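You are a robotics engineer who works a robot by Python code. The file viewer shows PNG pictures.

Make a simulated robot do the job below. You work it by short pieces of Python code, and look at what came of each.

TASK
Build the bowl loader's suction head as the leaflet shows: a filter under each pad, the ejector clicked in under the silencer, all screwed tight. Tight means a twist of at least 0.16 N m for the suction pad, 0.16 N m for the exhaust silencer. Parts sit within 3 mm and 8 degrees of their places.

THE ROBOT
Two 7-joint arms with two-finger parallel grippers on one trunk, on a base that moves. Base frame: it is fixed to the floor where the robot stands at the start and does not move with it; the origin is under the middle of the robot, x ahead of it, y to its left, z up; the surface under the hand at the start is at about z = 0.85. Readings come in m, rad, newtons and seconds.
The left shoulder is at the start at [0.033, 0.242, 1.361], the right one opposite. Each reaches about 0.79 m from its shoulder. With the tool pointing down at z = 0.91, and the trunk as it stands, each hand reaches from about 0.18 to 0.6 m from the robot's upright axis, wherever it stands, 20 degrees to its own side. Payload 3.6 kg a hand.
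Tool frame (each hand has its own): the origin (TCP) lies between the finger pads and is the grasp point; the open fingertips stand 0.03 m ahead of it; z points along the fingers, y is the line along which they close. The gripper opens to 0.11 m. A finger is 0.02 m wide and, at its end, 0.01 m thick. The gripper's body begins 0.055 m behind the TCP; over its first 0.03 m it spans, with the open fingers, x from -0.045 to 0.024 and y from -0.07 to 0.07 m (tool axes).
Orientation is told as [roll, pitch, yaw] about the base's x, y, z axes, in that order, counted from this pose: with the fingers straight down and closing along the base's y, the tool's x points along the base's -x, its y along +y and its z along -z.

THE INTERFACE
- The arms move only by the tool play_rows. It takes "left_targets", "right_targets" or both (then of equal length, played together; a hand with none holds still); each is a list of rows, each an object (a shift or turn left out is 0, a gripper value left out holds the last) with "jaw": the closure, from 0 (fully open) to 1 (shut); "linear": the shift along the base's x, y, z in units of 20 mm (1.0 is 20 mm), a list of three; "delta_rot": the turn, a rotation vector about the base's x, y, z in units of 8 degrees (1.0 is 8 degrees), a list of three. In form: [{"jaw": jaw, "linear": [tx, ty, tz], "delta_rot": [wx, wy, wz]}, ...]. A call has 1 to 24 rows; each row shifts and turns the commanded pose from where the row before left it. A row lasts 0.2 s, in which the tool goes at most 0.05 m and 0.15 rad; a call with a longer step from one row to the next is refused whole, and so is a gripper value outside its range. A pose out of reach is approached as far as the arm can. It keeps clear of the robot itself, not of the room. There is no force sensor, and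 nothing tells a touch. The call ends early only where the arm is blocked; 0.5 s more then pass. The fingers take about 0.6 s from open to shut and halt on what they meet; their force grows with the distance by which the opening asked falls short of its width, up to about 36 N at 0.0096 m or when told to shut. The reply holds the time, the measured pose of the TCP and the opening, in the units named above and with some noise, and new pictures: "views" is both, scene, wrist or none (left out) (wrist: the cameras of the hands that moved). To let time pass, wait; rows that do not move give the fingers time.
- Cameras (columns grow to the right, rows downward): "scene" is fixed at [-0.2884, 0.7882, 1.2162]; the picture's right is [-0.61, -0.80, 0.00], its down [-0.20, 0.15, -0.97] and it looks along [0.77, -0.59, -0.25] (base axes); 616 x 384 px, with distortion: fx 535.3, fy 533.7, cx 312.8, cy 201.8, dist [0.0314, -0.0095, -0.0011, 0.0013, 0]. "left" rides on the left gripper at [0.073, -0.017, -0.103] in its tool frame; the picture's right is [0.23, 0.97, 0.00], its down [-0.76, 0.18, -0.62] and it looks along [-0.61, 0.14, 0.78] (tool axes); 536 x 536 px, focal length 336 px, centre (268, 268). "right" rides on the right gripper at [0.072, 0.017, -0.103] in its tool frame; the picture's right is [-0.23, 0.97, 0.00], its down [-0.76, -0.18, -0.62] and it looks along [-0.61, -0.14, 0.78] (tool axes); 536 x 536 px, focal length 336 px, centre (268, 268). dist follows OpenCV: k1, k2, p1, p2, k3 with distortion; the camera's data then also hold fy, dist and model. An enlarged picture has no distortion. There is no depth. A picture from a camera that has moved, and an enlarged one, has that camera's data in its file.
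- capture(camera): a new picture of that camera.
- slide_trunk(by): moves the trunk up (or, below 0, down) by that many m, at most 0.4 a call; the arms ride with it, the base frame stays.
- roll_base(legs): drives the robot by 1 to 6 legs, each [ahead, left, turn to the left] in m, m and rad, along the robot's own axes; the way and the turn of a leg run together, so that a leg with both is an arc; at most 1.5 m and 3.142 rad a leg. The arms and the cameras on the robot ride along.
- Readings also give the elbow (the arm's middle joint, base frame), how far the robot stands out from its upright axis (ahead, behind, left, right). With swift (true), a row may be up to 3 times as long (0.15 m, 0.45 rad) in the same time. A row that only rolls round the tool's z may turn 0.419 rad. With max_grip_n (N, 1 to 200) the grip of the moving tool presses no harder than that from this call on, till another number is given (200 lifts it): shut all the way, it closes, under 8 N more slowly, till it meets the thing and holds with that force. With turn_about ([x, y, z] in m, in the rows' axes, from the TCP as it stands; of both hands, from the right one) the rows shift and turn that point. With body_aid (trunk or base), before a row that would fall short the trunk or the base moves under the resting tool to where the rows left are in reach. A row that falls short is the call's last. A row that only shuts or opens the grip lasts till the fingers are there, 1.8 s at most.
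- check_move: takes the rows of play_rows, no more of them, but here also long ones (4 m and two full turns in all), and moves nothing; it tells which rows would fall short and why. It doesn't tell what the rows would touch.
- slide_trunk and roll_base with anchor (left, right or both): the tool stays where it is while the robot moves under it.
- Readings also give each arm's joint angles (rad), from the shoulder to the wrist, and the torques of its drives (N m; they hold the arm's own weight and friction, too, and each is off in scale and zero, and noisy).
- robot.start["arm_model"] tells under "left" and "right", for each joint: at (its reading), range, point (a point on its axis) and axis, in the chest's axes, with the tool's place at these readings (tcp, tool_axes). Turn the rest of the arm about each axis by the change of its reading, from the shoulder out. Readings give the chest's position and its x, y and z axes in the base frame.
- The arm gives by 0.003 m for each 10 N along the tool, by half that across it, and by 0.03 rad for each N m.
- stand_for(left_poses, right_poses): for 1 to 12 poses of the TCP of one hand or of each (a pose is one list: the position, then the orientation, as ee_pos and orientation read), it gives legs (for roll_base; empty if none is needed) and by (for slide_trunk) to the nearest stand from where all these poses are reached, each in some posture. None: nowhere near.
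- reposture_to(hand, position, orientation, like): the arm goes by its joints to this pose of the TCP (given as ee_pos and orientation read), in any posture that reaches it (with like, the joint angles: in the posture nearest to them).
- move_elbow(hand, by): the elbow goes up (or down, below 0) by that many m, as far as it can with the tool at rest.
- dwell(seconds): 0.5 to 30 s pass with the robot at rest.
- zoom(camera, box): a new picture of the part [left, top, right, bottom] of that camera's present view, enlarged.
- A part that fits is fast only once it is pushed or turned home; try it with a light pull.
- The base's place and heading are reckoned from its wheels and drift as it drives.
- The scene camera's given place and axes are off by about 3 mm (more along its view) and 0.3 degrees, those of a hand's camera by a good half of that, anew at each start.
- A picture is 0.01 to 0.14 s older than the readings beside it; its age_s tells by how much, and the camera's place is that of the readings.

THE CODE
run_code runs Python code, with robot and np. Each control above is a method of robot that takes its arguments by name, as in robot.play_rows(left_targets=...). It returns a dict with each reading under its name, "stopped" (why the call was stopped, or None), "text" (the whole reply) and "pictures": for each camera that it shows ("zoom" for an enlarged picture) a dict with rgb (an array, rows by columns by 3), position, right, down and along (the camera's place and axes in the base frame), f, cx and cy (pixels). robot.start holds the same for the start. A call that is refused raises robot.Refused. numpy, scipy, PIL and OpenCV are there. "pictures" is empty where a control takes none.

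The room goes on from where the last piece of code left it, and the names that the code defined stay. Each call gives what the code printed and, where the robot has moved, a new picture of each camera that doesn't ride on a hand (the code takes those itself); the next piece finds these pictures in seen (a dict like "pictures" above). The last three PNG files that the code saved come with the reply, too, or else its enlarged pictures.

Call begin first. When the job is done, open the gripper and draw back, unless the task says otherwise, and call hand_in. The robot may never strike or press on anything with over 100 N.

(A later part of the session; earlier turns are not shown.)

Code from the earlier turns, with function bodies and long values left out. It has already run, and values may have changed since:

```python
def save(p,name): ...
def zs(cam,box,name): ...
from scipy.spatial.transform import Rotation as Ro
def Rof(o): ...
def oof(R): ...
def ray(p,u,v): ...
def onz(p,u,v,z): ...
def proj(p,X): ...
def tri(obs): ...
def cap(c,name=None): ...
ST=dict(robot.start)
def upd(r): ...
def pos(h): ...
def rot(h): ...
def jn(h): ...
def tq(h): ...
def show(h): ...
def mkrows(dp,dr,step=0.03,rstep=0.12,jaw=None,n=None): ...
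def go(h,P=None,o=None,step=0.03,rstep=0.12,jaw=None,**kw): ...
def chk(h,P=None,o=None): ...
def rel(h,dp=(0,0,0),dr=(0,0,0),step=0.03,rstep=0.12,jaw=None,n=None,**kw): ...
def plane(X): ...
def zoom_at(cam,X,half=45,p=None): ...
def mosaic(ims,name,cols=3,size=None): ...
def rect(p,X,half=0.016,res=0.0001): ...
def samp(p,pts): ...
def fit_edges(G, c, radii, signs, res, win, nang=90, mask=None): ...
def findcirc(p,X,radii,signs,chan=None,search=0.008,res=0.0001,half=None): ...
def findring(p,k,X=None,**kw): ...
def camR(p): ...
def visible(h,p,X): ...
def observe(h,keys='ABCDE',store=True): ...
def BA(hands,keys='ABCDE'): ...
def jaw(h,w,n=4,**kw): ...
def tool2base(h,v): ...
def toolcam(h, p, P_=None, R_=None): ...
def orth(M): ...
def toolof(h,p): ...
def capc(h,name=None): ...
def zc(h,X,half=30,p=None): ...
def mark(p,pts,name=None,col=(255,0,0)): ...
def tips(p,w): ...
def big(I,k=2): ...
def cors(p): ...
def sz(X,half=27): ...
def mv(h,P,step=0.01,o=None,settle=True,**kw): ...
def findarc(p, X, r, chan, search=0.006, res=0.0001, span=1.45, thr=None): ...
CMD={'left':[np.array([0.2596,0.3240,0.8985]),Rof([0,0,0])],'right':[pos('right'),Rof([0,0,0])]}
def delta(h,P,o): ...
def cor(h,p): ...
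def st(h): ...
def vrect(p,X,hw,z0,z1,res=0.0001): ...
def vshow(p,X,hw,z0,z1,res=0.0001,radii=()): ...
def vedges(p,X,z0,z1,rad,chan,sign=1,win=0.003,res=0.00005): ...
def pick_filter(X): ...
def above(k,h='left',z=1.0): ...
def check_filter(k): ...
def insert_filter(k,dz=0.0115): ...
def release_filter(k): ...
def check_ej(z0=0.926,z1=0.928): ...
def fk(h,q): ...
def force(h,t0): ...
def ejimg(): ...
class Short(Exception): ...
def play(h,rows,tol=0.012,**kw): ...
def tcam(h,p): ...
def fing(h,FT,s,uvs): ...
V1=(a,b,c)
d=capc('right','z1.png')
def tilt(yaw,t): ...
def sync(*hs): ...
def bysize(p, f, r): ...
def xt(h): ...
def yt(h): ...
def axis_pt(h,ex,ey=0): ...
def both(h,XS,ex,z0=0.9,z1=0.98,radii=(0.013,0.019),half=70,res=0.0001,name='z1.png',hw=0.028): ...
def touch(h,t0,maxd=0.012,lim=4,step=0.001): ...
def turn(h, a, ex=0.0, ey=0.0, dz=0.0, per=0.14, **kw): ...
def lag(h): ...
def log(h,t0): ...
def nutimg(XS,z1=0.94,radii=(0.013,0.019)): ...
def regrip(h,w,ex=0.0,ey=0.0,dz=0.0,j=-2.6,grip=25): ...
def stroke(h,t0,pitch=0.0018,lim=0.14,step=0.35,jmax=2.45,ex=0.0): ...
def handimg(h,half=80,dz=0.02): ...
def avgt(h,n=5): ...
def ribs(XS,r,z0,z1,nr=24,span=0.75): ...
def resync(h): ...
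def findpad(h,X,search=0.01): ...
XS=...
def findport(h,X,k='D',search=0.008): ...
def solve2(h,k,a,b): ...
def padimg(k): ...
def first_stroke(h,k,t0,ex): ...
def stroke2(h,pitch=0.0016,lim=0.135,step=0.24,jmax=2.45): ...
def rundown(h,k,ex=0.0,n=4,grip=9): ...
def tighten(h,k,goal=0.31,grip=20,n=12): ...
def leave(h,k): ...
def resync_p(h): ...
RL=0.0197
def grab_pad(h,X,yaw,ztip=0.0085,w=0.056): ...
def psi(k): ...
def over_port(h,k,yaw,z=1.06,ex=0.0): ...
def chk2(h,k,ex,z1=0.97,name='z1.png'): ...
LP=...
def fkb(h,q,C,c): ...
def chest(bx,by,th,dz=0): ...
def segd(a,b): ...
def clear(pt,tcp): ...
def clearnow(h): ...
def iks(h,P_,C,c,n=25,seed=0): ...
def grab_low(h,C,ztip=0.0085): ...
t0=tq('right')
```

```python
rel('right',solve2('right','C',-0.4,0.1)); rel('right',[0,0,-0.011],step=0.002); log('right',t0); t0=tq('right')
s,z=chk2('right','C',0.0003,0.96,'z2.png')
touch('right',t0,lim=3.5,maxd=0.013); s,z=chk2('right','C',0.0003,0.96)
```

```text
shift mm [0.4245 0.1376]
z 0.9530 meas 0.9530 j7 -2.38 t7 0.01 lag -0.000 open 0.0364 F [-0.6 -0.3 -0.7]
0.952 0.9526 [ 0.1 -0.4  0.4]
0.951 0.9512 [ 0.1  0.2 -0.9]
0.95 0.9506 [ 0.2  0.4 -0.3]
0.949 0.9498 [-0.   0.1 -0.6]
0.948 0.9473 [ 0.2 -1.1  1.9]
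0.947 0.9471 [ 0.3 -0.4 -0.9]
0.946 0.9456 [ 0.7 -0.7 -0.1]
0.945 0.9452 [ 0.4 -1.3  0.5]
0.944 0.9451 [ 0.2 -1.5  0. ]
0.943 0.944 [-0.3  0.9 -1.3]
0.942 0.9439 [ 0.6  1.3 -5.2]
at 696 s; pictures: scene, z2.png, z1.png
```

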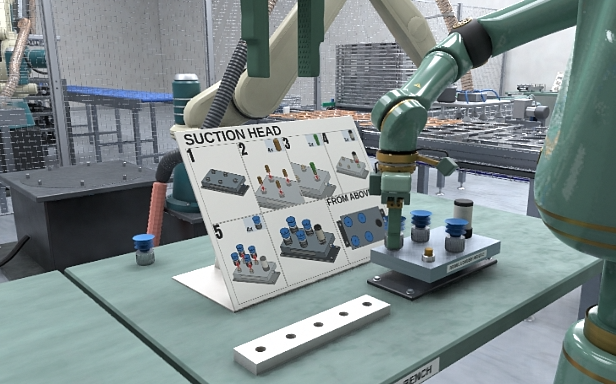

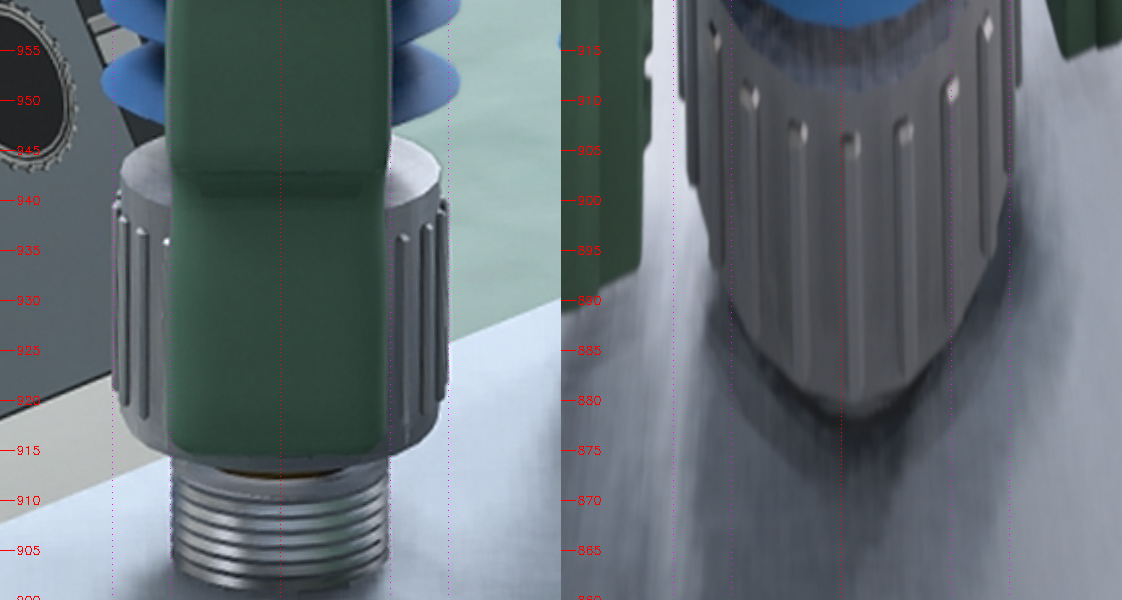

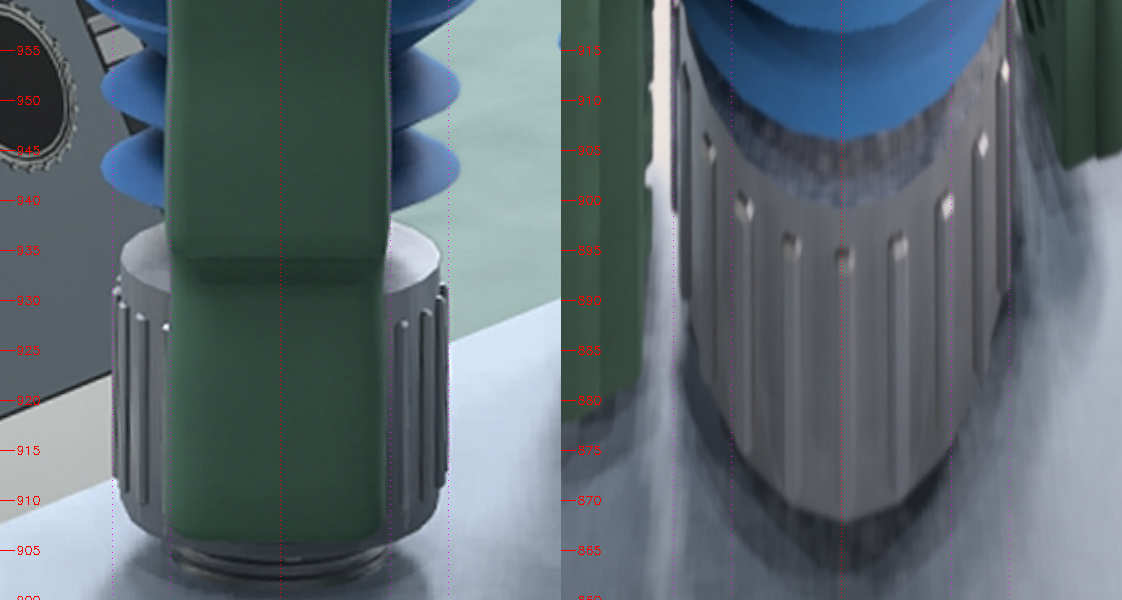

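```python
print(first_stroke('right','C',t0,0.0002)); print(clearnow('right'))
```

```text
z 0.9419 meas 0.9438 j7 -2.01 t7 0.04 lag 0.003 open 0.0364 F [-0.6  2.4 -5.5]
z 0.9418 meas 0.9437 j7 -1.64 t7 0.09 lag 0.006 open 0.0364 F [-2.5  0.9 -3.4]
z 0.9417 meas 0.9436 j7 -1.27 t7 0.04 lag 0.003 open 0.0364 F [-2.8  3.  -4.9]
z 0.9416 meas 0.9444 j7 -0.89 t7 0.07 lag 0.001 open 0.0364 F [-2.4  3.  -3.6]
z 0.9415 meas 0.9443 j7 -0.47 t7 0.04 lag -0.000 open 0.0364 F [-3.   3.  -3.9]
z 0.9414 meas 0.9442 j7 -0.05 t7 0.07 lag -0.002 open 0.0364 F [-3.8  2.8 -2.6]
z 0.9413 meas 0.9441 j7 0.38 t7 -0.02 lag -0.003 open 0.0364 F [-3.2  3.6 -3.7]
z 0.9411 meas 0.9440 j7 0.78 t7 0.03 lag -0.001 open 0.0364 F [-2.1  5.7 -4.3]
z 0.9410 meas 0.9439 j7 1.21 t7 0.02 lag -0.003 open 0.0364 F [ 0.6  2.7 -0.3]
z 0.9409 meas 0.9434 j7 1.61 t7 0.01 lag -0.003 open 0.0364 F [-1.3  4.8 -3.7]
z 0.9408 meas 0.9433 j7 2.04 t7 0.06 lag -0.003 open 0.0364 F [-1.8  0.4 -1.4]
z 0.9407 meas 0.9432 j7 2.44 t7 0.06 lag -0.001 open 0.0364 F [-1.2  1.  -0.1]
z 0.9437 meas 0.9432 j7 2.44 t7 0.02 lag -0.001 open 0.0364 F [-0.7 -1.1  7.1]
z 0.9407 meas 0.9432 j7 2.44 t7 -0.10 lag -0.001 open 0.0364 F [-0.2  2.5 -1.4]
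False
[0.2708 0.2014 0.1107]
at 711 s; pictures: scene, z1.png
```

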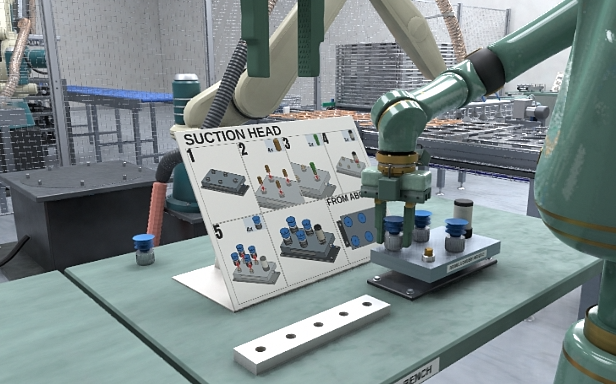

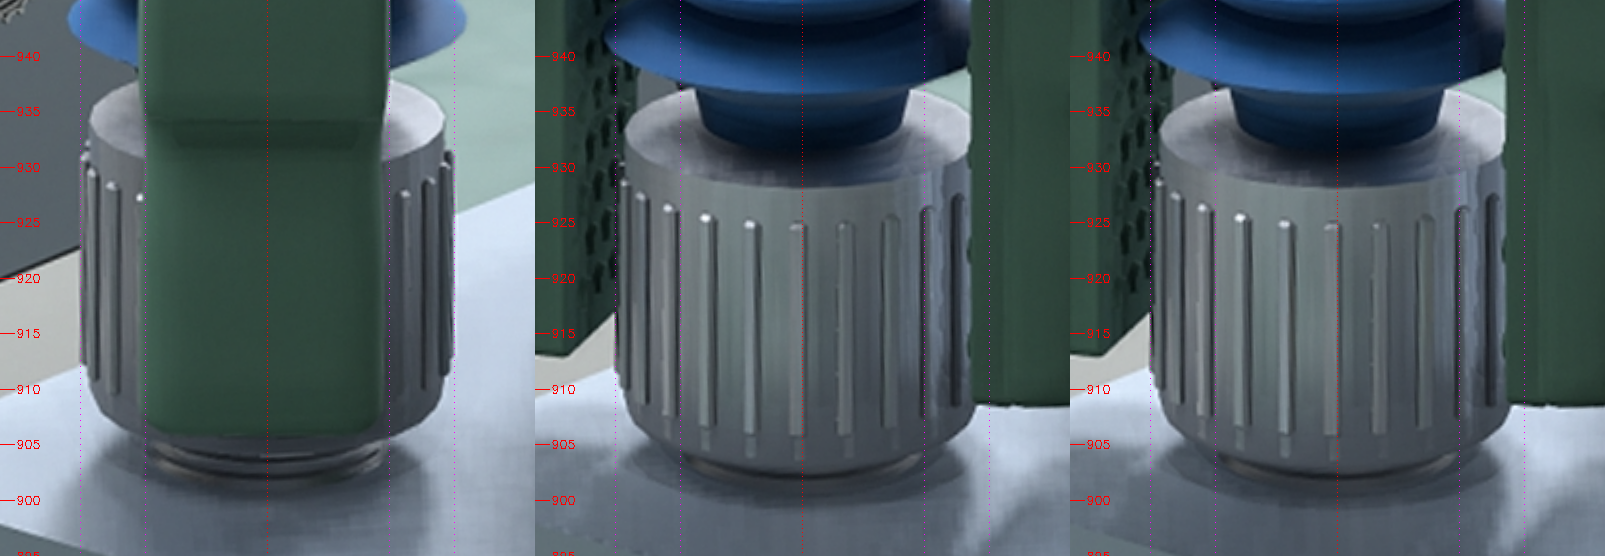

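```python
jaw('right',0.054); rel('right',[0,-0.0003,0.002])
print(rundown('right','C')); st('right')
```

```text
z 0.9427 meas 0.9435 j7 -2.59 t7 -0.06 lag -0.000 open 0.0376 F [0. 0. 0.]
 t7 [-0.01 -0.02  0.   -0.02  0.05  0.04  0.08  0.05  0.02  0.03  0.01  0.05  0.02  0.    0.   -0.01  0.04  0.   -0.01  0.05  0.    0.03  0.04]
z 0.9413 meas 0.9432 j7 2.49 t7 0.04 lag -0.007 open 0.0374 F [-3.   1.   9.4]
z 0.9413 meas 0.9456 j7 -2.59 t7 -0.10 lag -0.006 open 0.0372 F [0. 0. 0.]
 t7 [ 0.08 -0.01  0.02  0.02  0.02 -0.01  0.07  0.02  0.04  0.02 -0.03  0.1   0.01  0.06  0.04  0.04  0.04  0.02  0.04  0.04 -0.02  0.07  0.05]
z 0.9399 meas 0.9437 j7 2.50 t7 0.05 lag -0.013 open 0.0372 F [ 0.4  3.8 10.7]
z 0.9399 meas 0.9450 j7 -2.59 t7 -0.01 lag -0.009 open 0.0378 F [0. 0. 0.]
 t7 [-0.06  0.04  0.02  0.04  0.04  0.01  0.02  0.03  0.04  0.07  0.19]
z 0.9392 meas 0.9445 j7 -0.10 t7 0.19 lag -0.012 open 0.0378 F [0.2 2.1 4.9]
True
right t 777.1 cmd [0.3409 0.1403 0.9392] [ 0.      0.     -1.4499] err mm [ 2.3 -0.1  5.3] mrad [ -5.  -2. -12.] open 0.0378 tq [16.87 -0.08  7.2   0.55 -0.29 -0.18  0.19]
at 777 s; pictures: scene, z1.png
```

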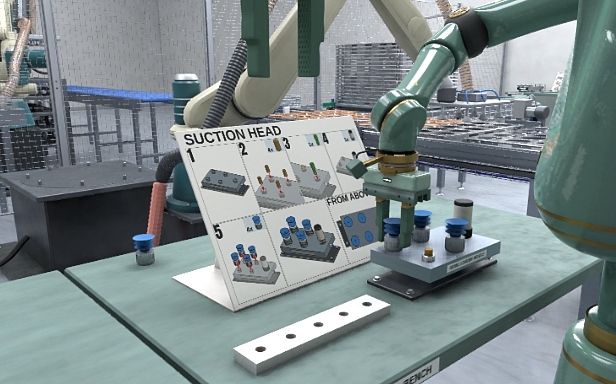

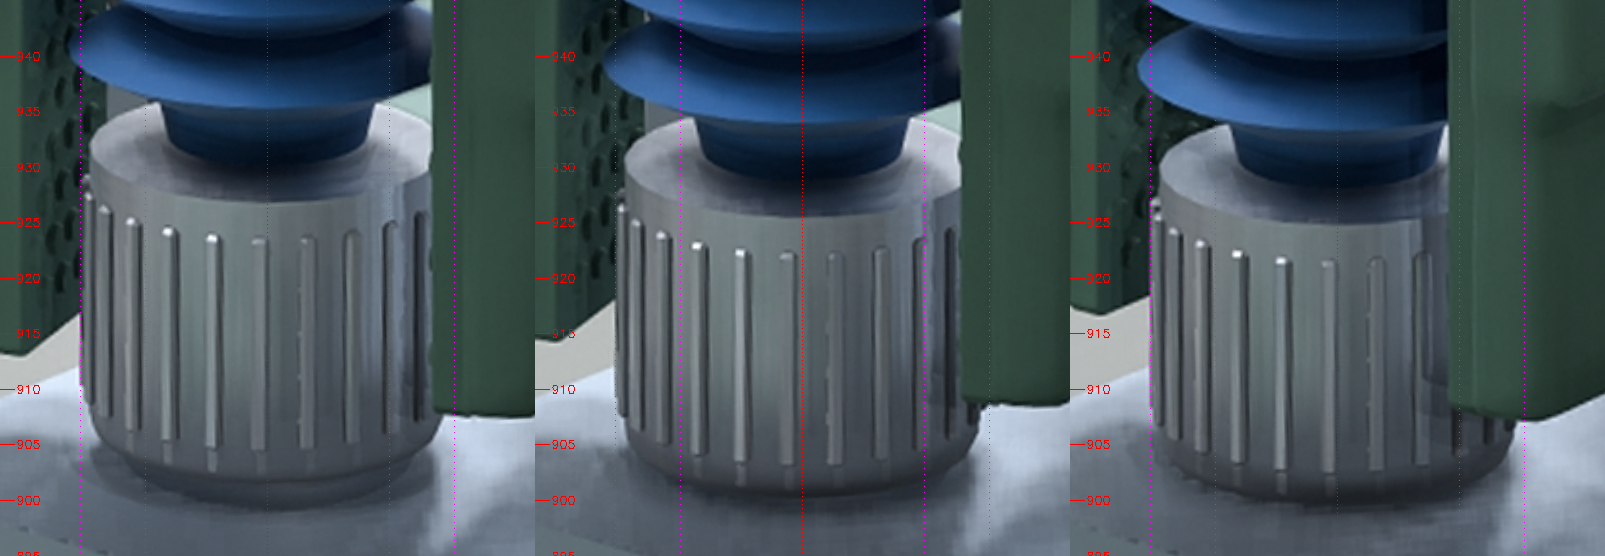

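```python
def tighten(h,k,goal=0.33,grip=18,n=24,step=0.02):
    sg=1 if h=='right' else -1
    play(h,[{'jaw':1.0},{},{}],max_grip_n=grip); last=ribs(XS[k],0.0165,0.909,0.924); tot=0; h0=handimg(h,60,0.022)
    for i in range(n):
        turn(h,step); m=avgt(h,3); r_=ribs(XS[k],0.0165,0.909,0.924); d=(r_-last+0.1309)%0.2618-0.1309; last=r_; tot+=d
        print(i,'t7 %.3f sd %.3f turned %.3f total %.3f lag %.3f'%(sg*m[0],m[1],d,tot,lag(h)),ST[h+'_opening'])
        if sg*m[0]>goal: break
    mosaic([padimg(k),h0,handimg(h,60,0.022)],'z1.png')
tighten('right','C')
```

```text
0 t7 0.243 sd 0.012 turned 0.015 total 0.015 lag -0.006 0.0376
1 t7 0.243 sd 0.024 turned 0.020 total 0.034 lag -0.006 0.0376
2 t7 0.237 sd 0.034 turned 0.018 total 0.052 lag -0.003 0.0376
3 t7 0.257 sd 0.046 turned 0.020 total 0.072 lag -0.001 0.0376
4 t7 0.283 sd 0.025 turned 0.021 total 0.093 lag -0.004 0.0376
5 t7 0.230 sd 0.022 turned 0.018 total 0.111 lag -0.003 0.0376
6 t7 0.283 sd 0.026 turned 0.021 total 0.132 lag -0.005 0.0376
7 t7 0.263 sd 0.029 turned 0.014 total 0.146 lag -0.004 0.0376
8 t7 0.307 sd 0.026 turned 0.018 total 0.164 lag -0.000 0.0376
9 t7 0.287 sd 0.025 turned 0.007 total 0.171 lag -0.006 0.0376
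10 t7 0.300 sd 0.029 turned -0.006 total 0.165 lag -0.002 0.0375
11 t7 0.290 sd 0.022 turned -0.003 total 0.162 lag -0.006 0.037
12 t7 0.303 sd 0.009 turned 0.004 total 0.166 lag -0.004 0.037
13 t7 0.283 sd 0.049 turned 0.009 total 0.176 lag -0.009 0.0368
14 t7 0.307 sd 0.047 turned 0.004 total 0.179 lag -0.001 0.0368
15 t7 0.293 sd 0.021 turned 0.008 total 0.188 lag 0.002 0.0366
16 t7 0.380 sd 0.037 turned 0.013 total 0.201 lag -0.001 0.0366
at 811 s; pictures: scene, z1.png
```

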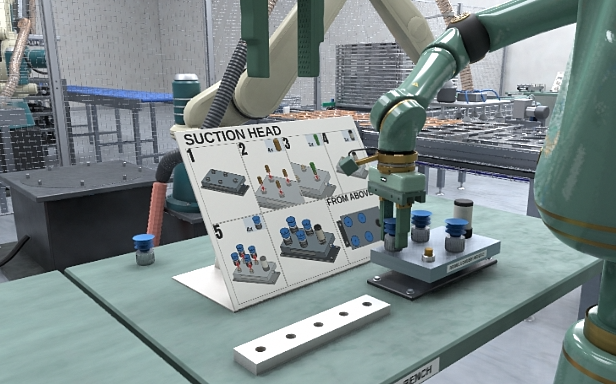

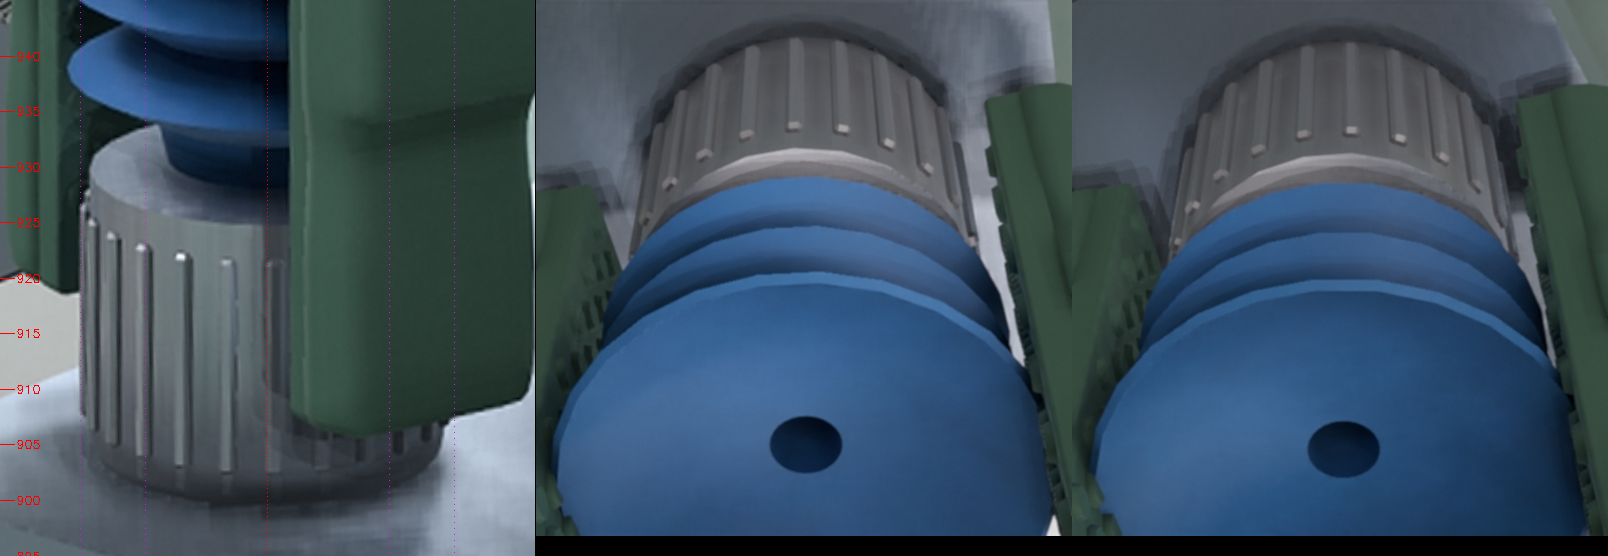

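```python
leave('right','C'); CMD['right']=[pos('right'),rot('right')]
go('right',[0.36,0.05,1.12],[0,0,-1.0]); go('right',[0.42,-0.22,1.22],[0,0,-0.6]); st('right'); show('right'); print(ST['right_elbow'])
save(sz([0.31,0.06,0.93],50),'z1.png')
for bx,by,th in [(0,0.1,-1.0),(-0.01,0.18,-0.7),(-0.01,0.18,-1.0),(-0.01,0.18,-1.3),(-0.02,0.22,-1.0),(-0.02,0.22,-1.25)]:
  for dz in (0,-0.04):
    o=iks('left',np.array([0.681,0.466,0.89]),*chest(bx,by,th,dz),n=8); o.sort(key=lambda a:-a[0].min())
    print(bx,by,th,dz,len(o))
    for a in o[:1]+o[-1:]: print('   ',np.round(a[0],3),np.round(a[1],2),np.round(a[2],3),round(a[3],2))
```

```text
ribs -0.0008407299204481452 -0.026081218555785324
right t 814.5 cmd [0.3409 0.1403 1.0642] [ 0.      0.     -1.7899] err mm [ 2.1 -1.   5.3] mrad [ -8.   2. -13.] open 0.0544 tq [16.27 -0.18  6.53  0.01  0.03 -0.17 -0.04]
right t 818.8 cmd [ 0.42 -0.22  1.22] [ 0.   0.  -0.6] err mm [-1.4  1.1  1.9] mrad [11. 11.  1.] open 0.0544 tq [ 7.45 -6.29  5.43 -1.07 -0.17 -0.1   0.05]
right t 818.8 pos [ 0.4186 -0.2189  1.2219] ori [ 0.003  0.015 -0.599] open 0.0544 q [ 2.293  1.492 -2.107  2.293 -2.093  2.018 -2.021] tq [ 7.45 -6.29  5.43 -1.07 -0.17 -0.1   0.05]
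[0.2839, -0.4798, 1.3836]
0 0.1 -1.0 0 6
    [0.137 0.046 0.155] [-0.12  1.23 -0.89  0.37  2.8  -1.08] [0.463 0.355 1.235] 0.11
    [0.135 0.04  0.155] [-0.24  1.16 -0.32  0.37  2.34 -1.16] [0.456 0.36  1.228] 0.02
0 0.1 -1.0 -0.04 3
    [0.153 0.064 0.155] [-0.25  1.47 -1.09  0.71 -0.51  0.91] [0.481 0.368 1.265] -2.48
    [0.152 0.058 0.155] [-0.68  1.41 -0.43  0.71  2.81 -0.96] [0.47  0.382 1.259] 0.05
-0.01 0.18 -0.7 0 8
    [0.145 0.04  0.155] [ 0.79  1.04 -1.37  0.54  2.16 -1.15] [0.437 0.453 1.235] -0.38
    [0.138 0.024 0.155] [ 0.56  0.96 -0.59  0.54  1.65 -1.35] [0.422 0.454 1.208] -0.44
-0.01 0.18 -0.7 -0.04 8
    [0.146 0.042 0.155] [ 0.83  1.2  -1.37  0.79  2.09 -1.19] [0.434 0.489 1.228] -0.53
    [0.139 0.027 0.155] [ 0.49  1.11 -0.64  0.79  1.76 -1.4 ] [0.416 0.492 1.194] -0.61
-0.01 0.18 -1.0 0 8
    [0.168 0.073 0.155] [ 0.34  1.4  -1.54  0.77  2.81 -0.81] [0.481 0.422 1.285] -0.07
    [0.151 0.051 0.155] [-0.4   1.23 -0.18  0.77  2.1  -1.06] [0.448 0.454 1.251] -0.36
-0.01 0.18 -1.0 -0.04 8
    [0.172 0.076 0.155] [ 1.08  1.54 -2.28  0.96  2.79 -0.78] [0.485 0.432 1.29 ] -0.11
    [0.164 0.067 0.155] [-0.81  1.47 -0.15  0.96  2.47 -0.88] [0.469 0.454 1.277] -0.28
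-0.01 0.18 -1.3 0 5
    [0.146 0.071 0.155] [-0.34  1.32 -1.65  0.63  0.41  0.93] [0.505 0.328 1.264] -2.15
    [0.142 0.038 0.155] [ 2.28  2.25 -2.52  0.62  1.96 -1.2 ] [0.442 0.4   1.229] -0.18
-0.01 0.18 -1.3 -0.04 8
    [0.148 0.079 0.155] [-0.36  1.48 -1.68  0.85  0.52  0.91] [0.522 0.316 1.27 ] -2.05
    [0.139 0.027 0.155] [ 2.11  2.31 -2.31  0.85  1.9  -1.29] [0.427 0.429 1.213] -0.33
-0.02 0.22 -1.0 0 8
    [0.169 0.073 0.155] [ 0.51  1.38 -1.61  0.81  2.65 -0.82] [0.477 0.45  1.285] -0.23
    [0.151 0.05  0.155] [-0.26  1.22 -0.25  0.81  2.01 -1.1 ] [0.445 0.482 1.247] -0.49
-0.02 0.22 -1.0 -0.04 8
    [0.169 0.073 0.155] [ 0.66  1.52 -1.7   0.99  2.54 -0.83] [0.476 0.468 1.285] -0.33
    [0.156 0.057 0.155] [-0.61  1.36 -0.04  0.99  2.12 -1.05] [0.451 0.498 1.253] -0.54
-0.02 0.22 -1.25 0 4
    [0.166 0.081 0.155] [ 0.07  1.42 -1.85  0.77 -2.54 -0.79] [0.508 0.362 1.287] 0.39
    [0.17  0.08  0.155] [-0.34  1.42 -1.29  0.78 -0.04  0.77] [0.503 0.376 1.29 ] -2.45
-0.02 0.22 -1.25 -0.04 3
    [0.172 0.086 0.155] [-0.1   1.57 -1.63  0.96  0.15  0.74] [0.515 0.365 1.295] -2.35
    [0.172 0.086 0.155] [-0.38  1.57 -1.35  0.96  0.15  0.74] [0.515 0.365 1.295] -2.35
at 819 s; pictures: scene, z1.png
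```

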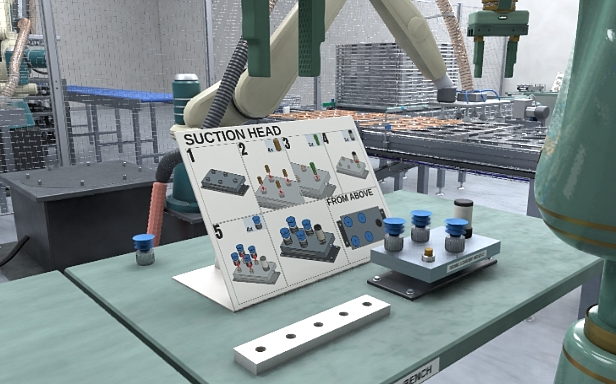

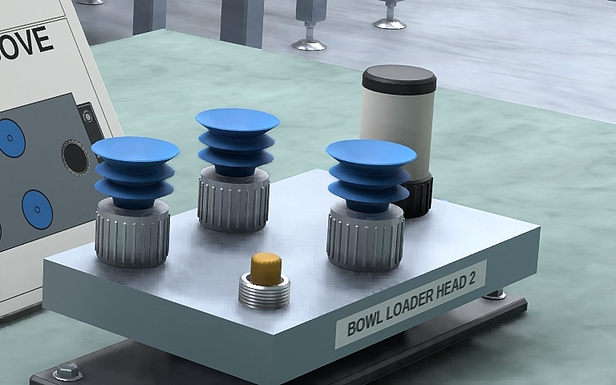

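```python
for bx,by,th in [(0.0,0.12,1.7),(0.0,0.18,1.5),(0.0,0.18,1.75),(0.0,0.18,2.0),(0.01,0.18,1.85),(0.0,0.22,1.85)]:
  for dz in (0,):
    o=iks('right',np.array([0.681,0.466,0.89]),*chest(bx,by,th,dz),n=12); o.sort(key=lambda a:-a[0].min())
    print(bx,by,th,dz,len(o))
    for a in o[:1]+o[len(o)//2:len(o)//2+1]+o[-1:]: print('   ',np.round(a[0],3),np.round(a[1],2),np.round(a[2],3),round(a[3],2))
print(onz(V1[2],1312-1072,62,0.0))
print('legs in side view',[onz(d,u,v,0.0) for u,v in ((283,172),)] if isinstance(d,dict) else None)
```

```text
0.0 0.12 1.7 0 12
    [0.14  0.061 0.155] [ 0.96  1.12 -2.31  0.48 -0.56  0.98] [0.49  0.334 1.252] -2.76
    [0.134 0.06  0.155] [ 0.79  1.16 -1.83  0.48 -0.97  1.02] [0.494 0.321 1.247] -2.68
    [0.125 0.056 0.155] [ 0.58  1.15 -1.26  0.48 -1.41  1.11] [0.496 0.308 1.237] -2.63
0.0 0.18 1.5 0 12
    [0.155 0.078 0.155] [ 1.22  1.04 -2.49  0.69 -0.7   0.86] [0.513 0.334 1.276] -2.64
    [0.145 0.076 0.155] [ 1.07  1.1  -2.08  0.69 -1.08  0.93] [0.519 0.315 1.267] -2.54
    [0.12  0.064 0.155] [ 0.69  1.11 -1.22  0.69 -1.71  1.14] [0.518 0.287 1.239] -2.5
0.0 0.18 1.75 0 11
    [0.176 0.088 0.155] [ 1.    1.37 -2.35  0.86 -0.51  0.72] [0.518 0.368 1.299] -2.73
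    [0.171 0.088 0.155] [ 0.64  1.41 -1.84  0.86 -0.79  0.76] [0.523 0.351 1.294] -2.63
    [0.164 0.086 0.155] [ 0.21  1.41 -1.24  0.86 -1.03  0.82] [0.526 0.336 1.287] -2.55
0.0 0.18 2.0 0 12
    [0.175 0.079 0.155] [-0.45  1.43 -1.2   0.81  0.01  0.74] [0.492 0.419 1.294] -3.12
    [0.167 0.071 0.155] [ 0.49  1.38 -2.51  0.81  0.55  0.84] [0.475 0.451 1.283] 2.89
    [0.108 0.03  0.155] [ 2.45  2.34 -2.28  0.81 -2.37  1.4 ] [0.472 0.305 1.199] -2.78
0.01 0.18 1.85 0 12
    [0.181 0.094 0.155] [-0.23  1.47 -1.04  0.94 -0.67  0.68] [0.529 0.367 1.305] -2.66
    [0.186 0.093 0.155] [ 0.94  1.45 -2.45  0.94 -0.22  0.64] [0.52  0.396 1.31 ] -2.89
    [0.087 0.026 0.155] [ 2.65  2.3  -2.44  0.94 -2.54  1.49] [0.49  0.275 1.184] -2.7
0.0 0.22 1.85 0 12
    [0.188 0.094 0.155] [-0.35  1.5  -1.08  0.98 -0.36  0.62] [0.521 0.402 1.313] -2.89
    [0.189 0.093 0.155] [ 0.85  1.47 -2.48  0.98  0.01  0.62] [0.514 0.426 1.313] -3.09
    [0.096 0.028 0.155] [ 2.53  2.33 -2.37  0.98 -2.47  1.45] [0.482 0.287 1.19 ] -2.73
[ 0.2415 -0.4138  0.    ]
legs in side view [array([0.1881, 0.839 , 0.    ])]
at 819 s; pictures: none, as the robot has not moved
```

```python
CMD['right']=[(CMD['right'][0]+pos('right'))/2,rot('right')]
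go('right',[0.42,-0.40,1.22],[0,0,-2.4]); go('right',[0.40,-0.60,1.23],[0,0,-4.17]); st('right'); show('right'); print(ST['right_elbow'])
upd(robot.move_elbow(hand='right',by=0.09)); print(ST['right_elbow'],jn('right'))
def leg_to(x,y):
    bx,by,th=ST['robot x, y, heading']; d=Ro.from_euler('z',-th).apply([x-bx,y-by,0]); return [float(d[0]),float(d[1]),0.0]
r=upd(robot.roll_base(legs=[leg_to(-0.003,0.17)])); print(ST['robot x, y, heading'],r['stopped'],ST['stands out']); sync()
```

```text
right t 826.2 cmd [ 0.4  -0.6   1.23] [0.     0.     2.1132] err mm [-0.2 -1.7 -0.3] mrad [13.  1. -1.] open 0.0544 tq [-0.48 -1.57  6.45  0.93 -0.13 -0.19  0.01]
right t 826.2 pos [ 0.3998 -0.6017  1.2297] ori [-0.006 -0.011  2.112] open 0.0544 q [ 1.752  2.044 -1.471  1.478 -2.463  2.258  0.035] tq [-0.48 -1.57  6.45  0.93 -0.13 -0.19  0.01]
[0.1275, -0.5252, 1.3584]
[0.1259, -0.5174, 1.4416] [ 1.134  2.105 -1.288  1.478 -1.866  1.775  0.269]
[-0.0017, 0.1702, 0.397] None [0.355, 0.315, 0.619, 0.813]
at 830 s; pictures: scene
```

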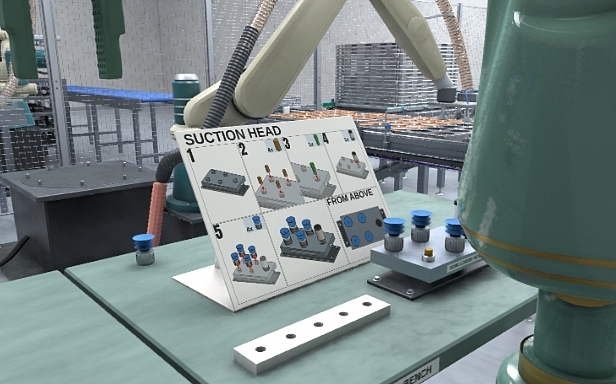

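```python
def W(x,y,z):
    bx,by,th=ST['robot x, y, heading']; return np.array([bx,by,0])+Ro.from_euler('z',th).apply([x,y,z])
go('left',W(0.33,0.30,1.24)); show('left'); print(ST['left_elbow'],ST['stands out'])
r=upd(robot.roll_base(legs=[[0,0,0.7],[0,0,0.7]])); print(ST['robot x, y, heading'],r['stopped']); sync(); show('right'); print(ST['right_elbow'],clearnow('right'))
p=capc('right','z1.png')
```

```text
left t 832.0 pos [0.1884 0.5768 1.2383] ori [0.005 0.003 0.   ] open 0.0404 q [ 1.309  1.18  -0.993  2.253  2.585 -2.402  1.571] tq [ 9.88  2.91  6.67 -0.13 -0.05  0.04  0.02]
[-0.0451, 0.7209, 1.3363] [0.389, 0.315, 0.593, 0.812]
[-0.0069, 0.1715, 1.776] None
right t 836.1 pos [0.6638 0.4496 1.229 ] ori [-0.004 -0.008 -2.791] open 0.0544 q [ 1.126  2.11  -1.265  1.475 -1.869  1.794  0.255] tq [-0.15  8.87  6.9  -1.6  -0.06 -0.27 -0.06]
[0.5275, 0.1969, 1.4403] [0.3133 0.3074 0.1651]
at 836 s; pictures: scene, z1.png
```

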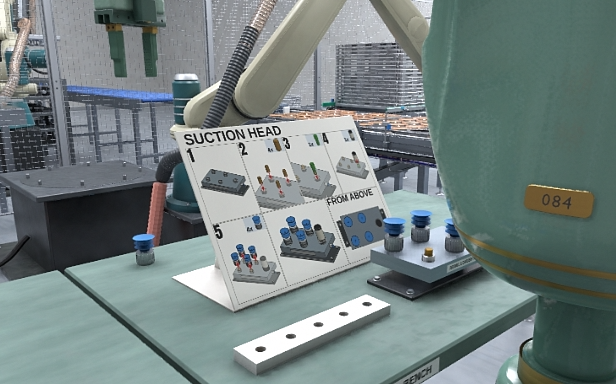

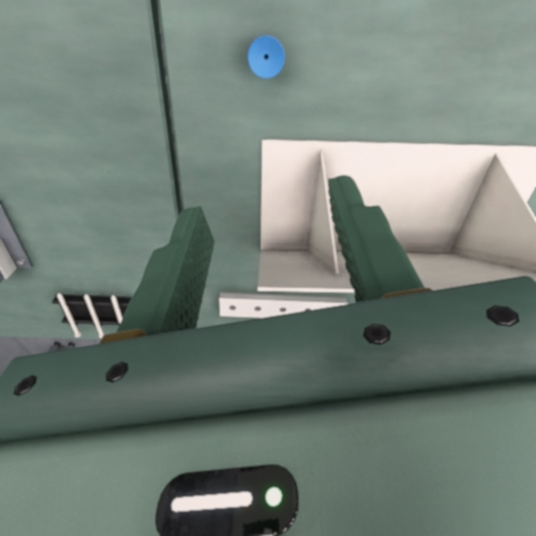

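```python
X3=onz(p,266,57,0.903); print('pad',X3,'corner',onz(p,257,290,1.126),'foot',onz(p,262,140,0.852))
go('right',[X3[0],X3[1],1.2],[0,0,-2.79]); 
for zt in (1.12,1.05,1.0):
    go('right',[X3[0],X3[1],zt],step=0.015); print(zt,jn('right'),ST['right_elbow'],clearnow('right'))
st('right'); f1=findpad('right',X3,0.012)
save(sz([0.58,0.42,1.15],70),'z2.png'); chk('right',[f1['C'][0],f1['C'][1],0.888])
```

```text
pad [0.6863 0.455  0.903 ] corner [0.5483 0.4449 1.126 ] foot [0.5807 0.4486 0.852 ]
1.12 [ 1.285  1.983 -1.642  1.354 -1.784  1.478  0.328] [0.5373, 0.2212, 1.3949] [0.2748 0.2343 0.152 ]
1.05 [ 1.328  1.902 -1.864  1.286 -1.646  1.26   0.372] [0.5425, 0.2426, 1.3712] [0.2489 0.1843 0.1523]
1.0 [ 1.368  1.805 -2.079  1.196 -1.473  1.077  0.377] [0.5392, 0.2696, 1.3562] [0.2333 0.1541 0.1526]
right t 842.0 cmd [0.6863 0.455  1.    ] [ 0.    0.   -2.79] err mm [-0.4  0.1  0.3] mrad [ 1.  4. -2.] open 0.0544 tq [ 1.22  5.23  5.03 -1.58 -0.21 -0.24 -0.01]
pad [0.6856 0.4546 0.903 ] 0.01981910251290129 1.0
every row is in reach
at 842 s; pictures: scene, z2.png
```

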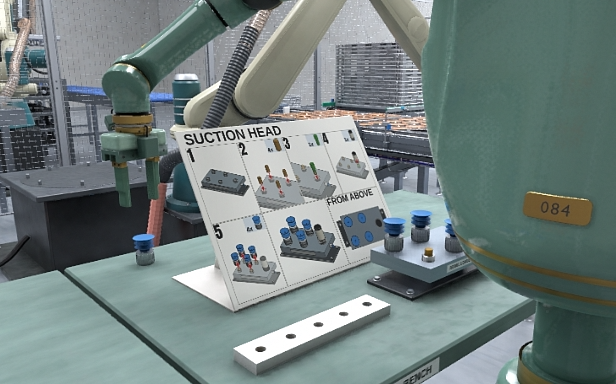

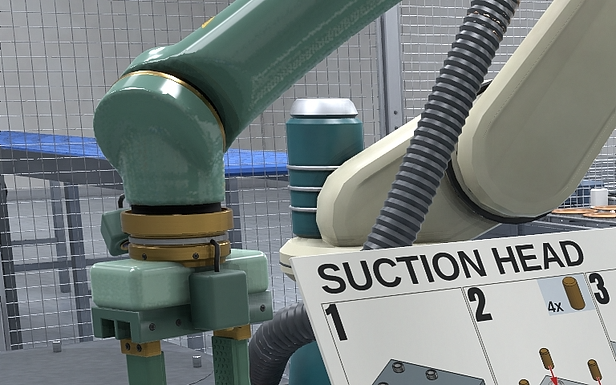

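```python
LP0=LP.copy(); LP=LP0+np.array([0.008,-0.012,0])
upd(robot.move_elbow(hand='right',by=0.02)); print(jn('right'),ST['right_elbow'],clearnow('right'))
for zt in (0.97,0.945):
    go('right',[f1['C'][0],f1['C'][1],zt],step=0.008,jaw=1-0.056/0.11); print(zt,jn('right'),ST['right_elbow'],clearnow('right'))
st('right')
f=findpad('right',f1['C'],0.006); C=bysize(f['z'],f,RL); print(C)
go('right',[C[0],C[1],0.92],step=0.006); print(jn('right'),ST['right_elbow'],clearnow('right'))
save(sz([0.58,0.42,1.12],60),'z2.png'); save(sz(C,35),'z1.png')
```

```text
[ 1.178  1.768 -1.99   1.183 -1.344  1.002  0.363] [0.541, 0.2799, 1.3671] [0.2457 0.1512 0.1458]
0.97 [ 1.175  1.677 -2.126  1.105 -1.157  0.892  0.318] [0.5368, 0.2983, 1.3542] [0.2315 0.1325 0.145 ]
0.945 [ 1.131  1.583 -2.227  1.021 -0.935  0.812  0.23 ] [0.5314, 0.3233, 1.3418] [0.2172 0.1181 0.1456]
right t 845.7 cmd [0.6856 0.4546 0.945 ] [ 0.    0.   -2.79] err mm [-0.7  1.5 -0.6] mrad [-0.  6. -4.] open 0.0565 tq [ 2.54  8.95  2.31 -3.3  -0.14 -0.23  0.02]
pad [0.6856 0.4529 0.903 ] 0.01984749223554584 1.0
[0.6861 0.453  0.9041]
[ 1.023  1.489 -2.272  0.934 -0.679  0.759  0.106] [0.5261, 0.3456, 1.3254] [0.2003 0.1033 0.1468]
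at 847 s; pictures: scene, z2.png, z1.png
```

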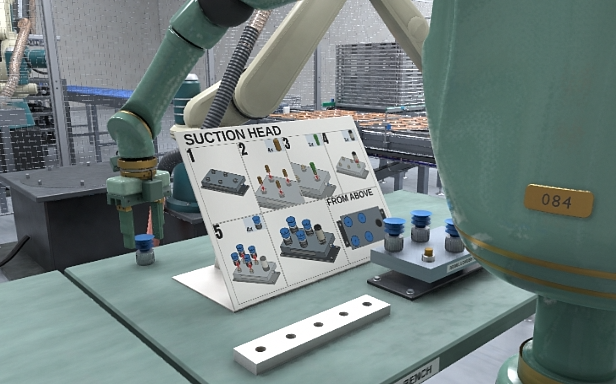

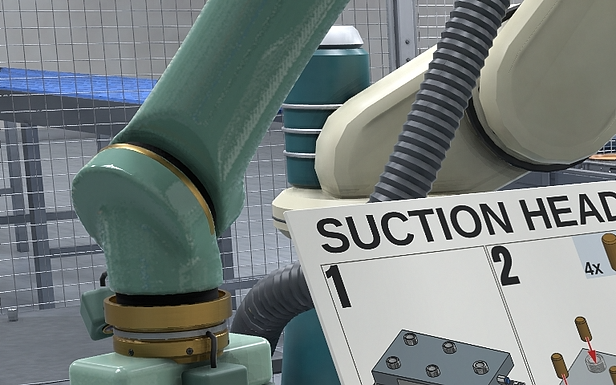

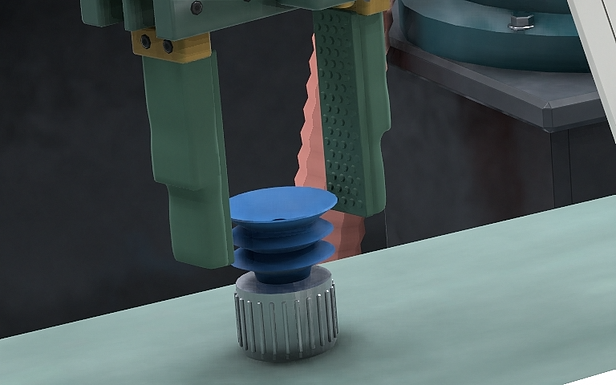

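```python
grab_low('right',C,ztip=0.011)
for zt in (0.95,1.0,1.1,1.23):
    go('right',[C[0],C[1],zt],step=0.015); print(zt,jn('right'),ST['right_elbow'],clearnow('right'))
st('right'); save(sz(CMD['right'][0],30),'z1.png')
```

```text
[0.1949 0.0987 0.1475]
pad [0.6864 0.4546 0.9041] 0.019438840783826676 1.0
by size [0.6854 0.4545 0.9026]
right t 849.1 cmd [0.6854 0.4545 0.8906] [ 0.    0.   -2.79] err mm [-0.8 -0.  -0.4] mrad [ 1.  7. -4.] open 0.0565 tq [ 3.72 12.88  0.5  -3.73 -0.06 -0.29  0.  ]
[0.1707 0.08   0.1528]
pad [0.6853 0.4544 0.9026] 0.019822317352602557 0.9833333333333333
by size [0.6858 0.4545 0.9031] off [ 0.0003  0.0002 -0.0126]
right t 851.4 cmd [0.6854 0.4545 0.8906] [ 0.    0.   -2.79] err mm [ 0.5 -0.8 -2. ] mrad [-2.  8. -1.] open 0.0366 tq [ 4.37 12.97  0.19 -3.89 -0.16 -0.28  0.07]
0.95 [ 1.122  1.6   -2.199  1.035 -0.967  0.824  0.241] [0.5338, 0.3207, 1.3454] [0.2199 0.1207 0.146 ]
1.0 [ 1.129  1.765 -1.965  1.185 -1.312  0.984  0.36 ] [0.5432, 0.2825, 1.3727] [0.2475 0.1507 0.1455]
1.1 [ 1.065  1.96  -1.611  1.346 -1.58   1.3    0.356] [0.536, 0.2383, 1.4117] [0.2886 0.2176 0.1442]
1.23 [ 0.89   2.098 -1.21   1.353 -1.67   1.66   0.206] [0.523, 0.2208, 1.4654] [0.3358 0.321  0.1795]
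right t 858.7 cmd [0.6861 0.453  1.23  ] [ 0.    0.   -2.79] err mm [ 0.7  0.4 -0.6] mrad [-1.  6. -3.] open 0.0366 tq [-0.13 11.24  6.43 -2.31 -0.02 -0.13  0.02]
at 859 s; pictures: scene, z3.png, z1.png
```

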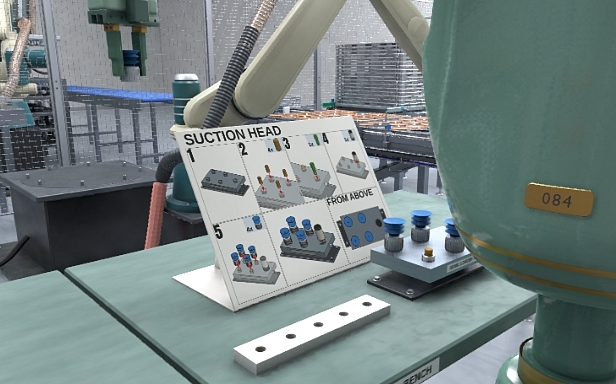

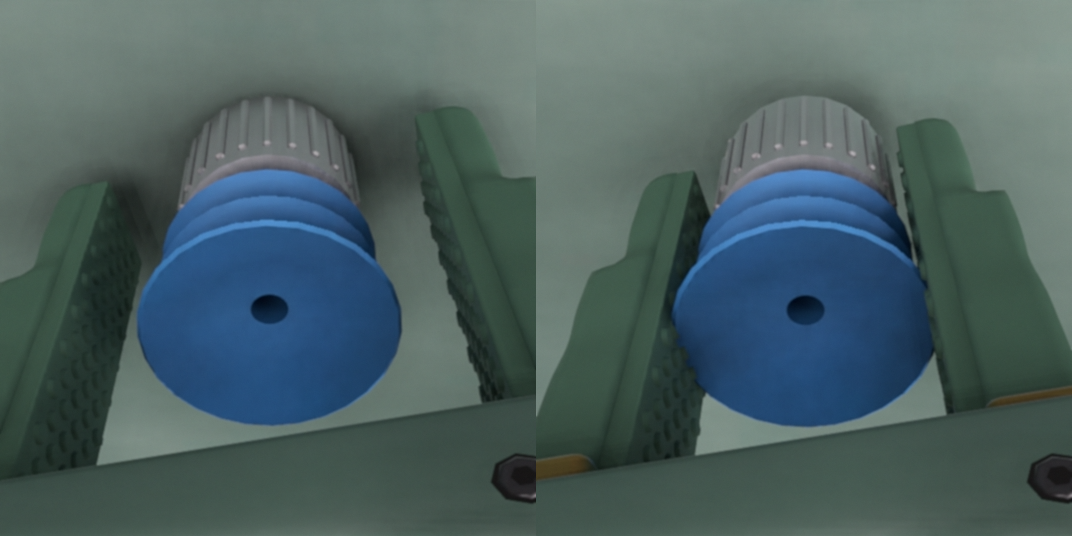

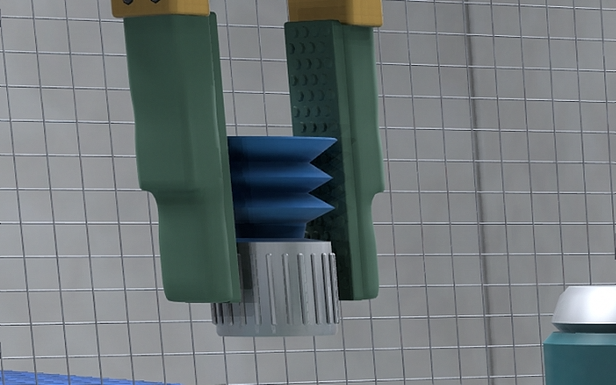

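```python
r=upd(robot.roll_base(legs=[[0,0,-1.28]])); print(ST['robot x, y, heading'],r['stopped'])
r=upd(robot.roll_base(legs=[leg_to(-0.005,0.0)])); print(ST['robot x, y, heading'],r['stopped']); sync(); LP=LP0.copy(); show('right')
go('right',[0.44,-0.35,1.2],[0,0,-2.2]); go('right',[0.42,-0.12,1.12],[0,0,-0.4]); show('right'); print(ST['right_elbow'])
go('right',[0.34,0.05,1.10],[0,0,0.3]); st('right'); show('right'); print(psi('A'),ST['right_elbow'])
chk('right',[XS['A'][0],XS['A'][1],0.94],[0,0,psi('A')])
```

```text
[-0.0011, 0.1723, 0.496] None
[-0.0063, 0.0057, 0.497] None
right t 864.9 pos [ 0.4603 -0.576   1.2293] ori [-0.002 -0.005  2.213] open 0.0366 q [ 0.89   2.098 -1.211  1.353 -1.67   1.66   0.208] tq [ 0.01 12.06  6.41 -1.83 -0.19 -0.17 -0.01]
right t 872.1 pos [ 0.4179 -0.1209  1.1215] ori [-0.001  0.004 -0.398] open 0.0366 q [ 0.771  1.237 -0.833  2.309 -2.499  2.079 -1.991] tq [ 8.9   7.05  6.15  1.62  0.   -0.27 -0.03]
[0.3574, -0.4025, 1.2839]
right t 874.1 cmd [0.34 0.05 1.1 ] [0.  0.  0.3] err mm [ 0.7 -2.   0. ] mrad [4. 2. 1.] open 0.0366 tq [13.04  1.17  6.27  1.92 -0.12 -0.23  0.08]
right t 874.1 pos [0.3407 0.048  1.1   ] ori [0.005 0.001 0.301] open 0.0366 q [ 1.206  0.654 -1.391  2.204 -2.58   2.091 -2.159] tq [13.04  1.17  6.27  1.92 -0.12 -0.23  0.08]
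0.706581827166311 [0.4314, -0.2248, 1.2634]
every row is in reach
at 874 s; pictures: scene
```

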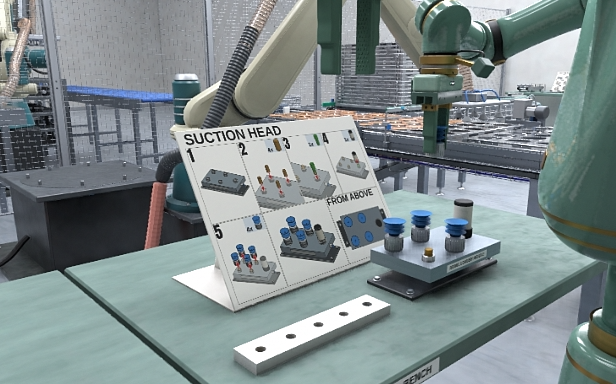

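```python
upd(robot.move_elbow(hand='right',by=0.07)); print(ST['right_elbow'],jn('right'))
go('right',[XS['A'][0],XS['A'][1],1.06],[0,0,psi('A')]); st('right'); show('right')
ff,fr,zz=findport('right',XS['A'],search=0.022); assert ff['q']>0.7
ff,fr,zz=findport('right',np.r_[ff['C'][:2],0.915],search=0.005); mosaic([zz,ff['vis'],fr['vis']],'z2.png'); assert ff['q']>0.7
T=(ff['C']+fr['C'])/2 if fr['q']>0.35 else ff['C']
go('right',np.r_[T[:2],1.03],step=0.012); go('right',np.r_[T[:2],0.981],step=0.008); st('right')
s,z=chk2('right','A',0.0003,0.98)
```

```text
[0.4468, -0.2158, 1.3366] [ 1.529  0.653 -1.745  2.203 -2.279  1.714 -1.904]
right t 876.5 cmd [0.2696 0.1345 1.06  ] [0.     0.     0.7066] err mm [ 0.9 -0.9 -0.4] mrad [-2. -1.  2.] open 0.0366 tq [14.25  0.32  6.91  1.35 -0.1  -0.25  0.05]
right t 876.5 pos [0.2705 0.1336 1.0596] ori [-0.002  0.     0.709] open 0.0366 q [ 1.475  0.264 -1.824  2.012 -2.306  1.641 -2.058] tq [14.25  0.32  6.91  1.35 -0.1  -0.25  0.05]
filter [0.2683 0.1342 0.9238] 0.0064234492820525665 0.9833333333333333 ring [0.2683 0.1348 0.915 ] [0.008 0.01 ] 0.7277777777777777
filter [0.2684 0.1342 0.9238] 0.0064405400440524846 1.0 ring [0.2683 0.1349 0.915 ] [0.0081 0.0099] 0.7777777777777778
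right t 880.0 cmd [0.2684 0.1345 0.981 ] [0.     0.     0.7066] err mm [ 0.3 -3.5  0.9] mrad [-2. -1.  1.] open 0.0366 tq [14.97 -0.04  6.36  1.99 -0.1  -0.1   0.01]
at 880 s; pictures: scene, z2.png, z1.png
```

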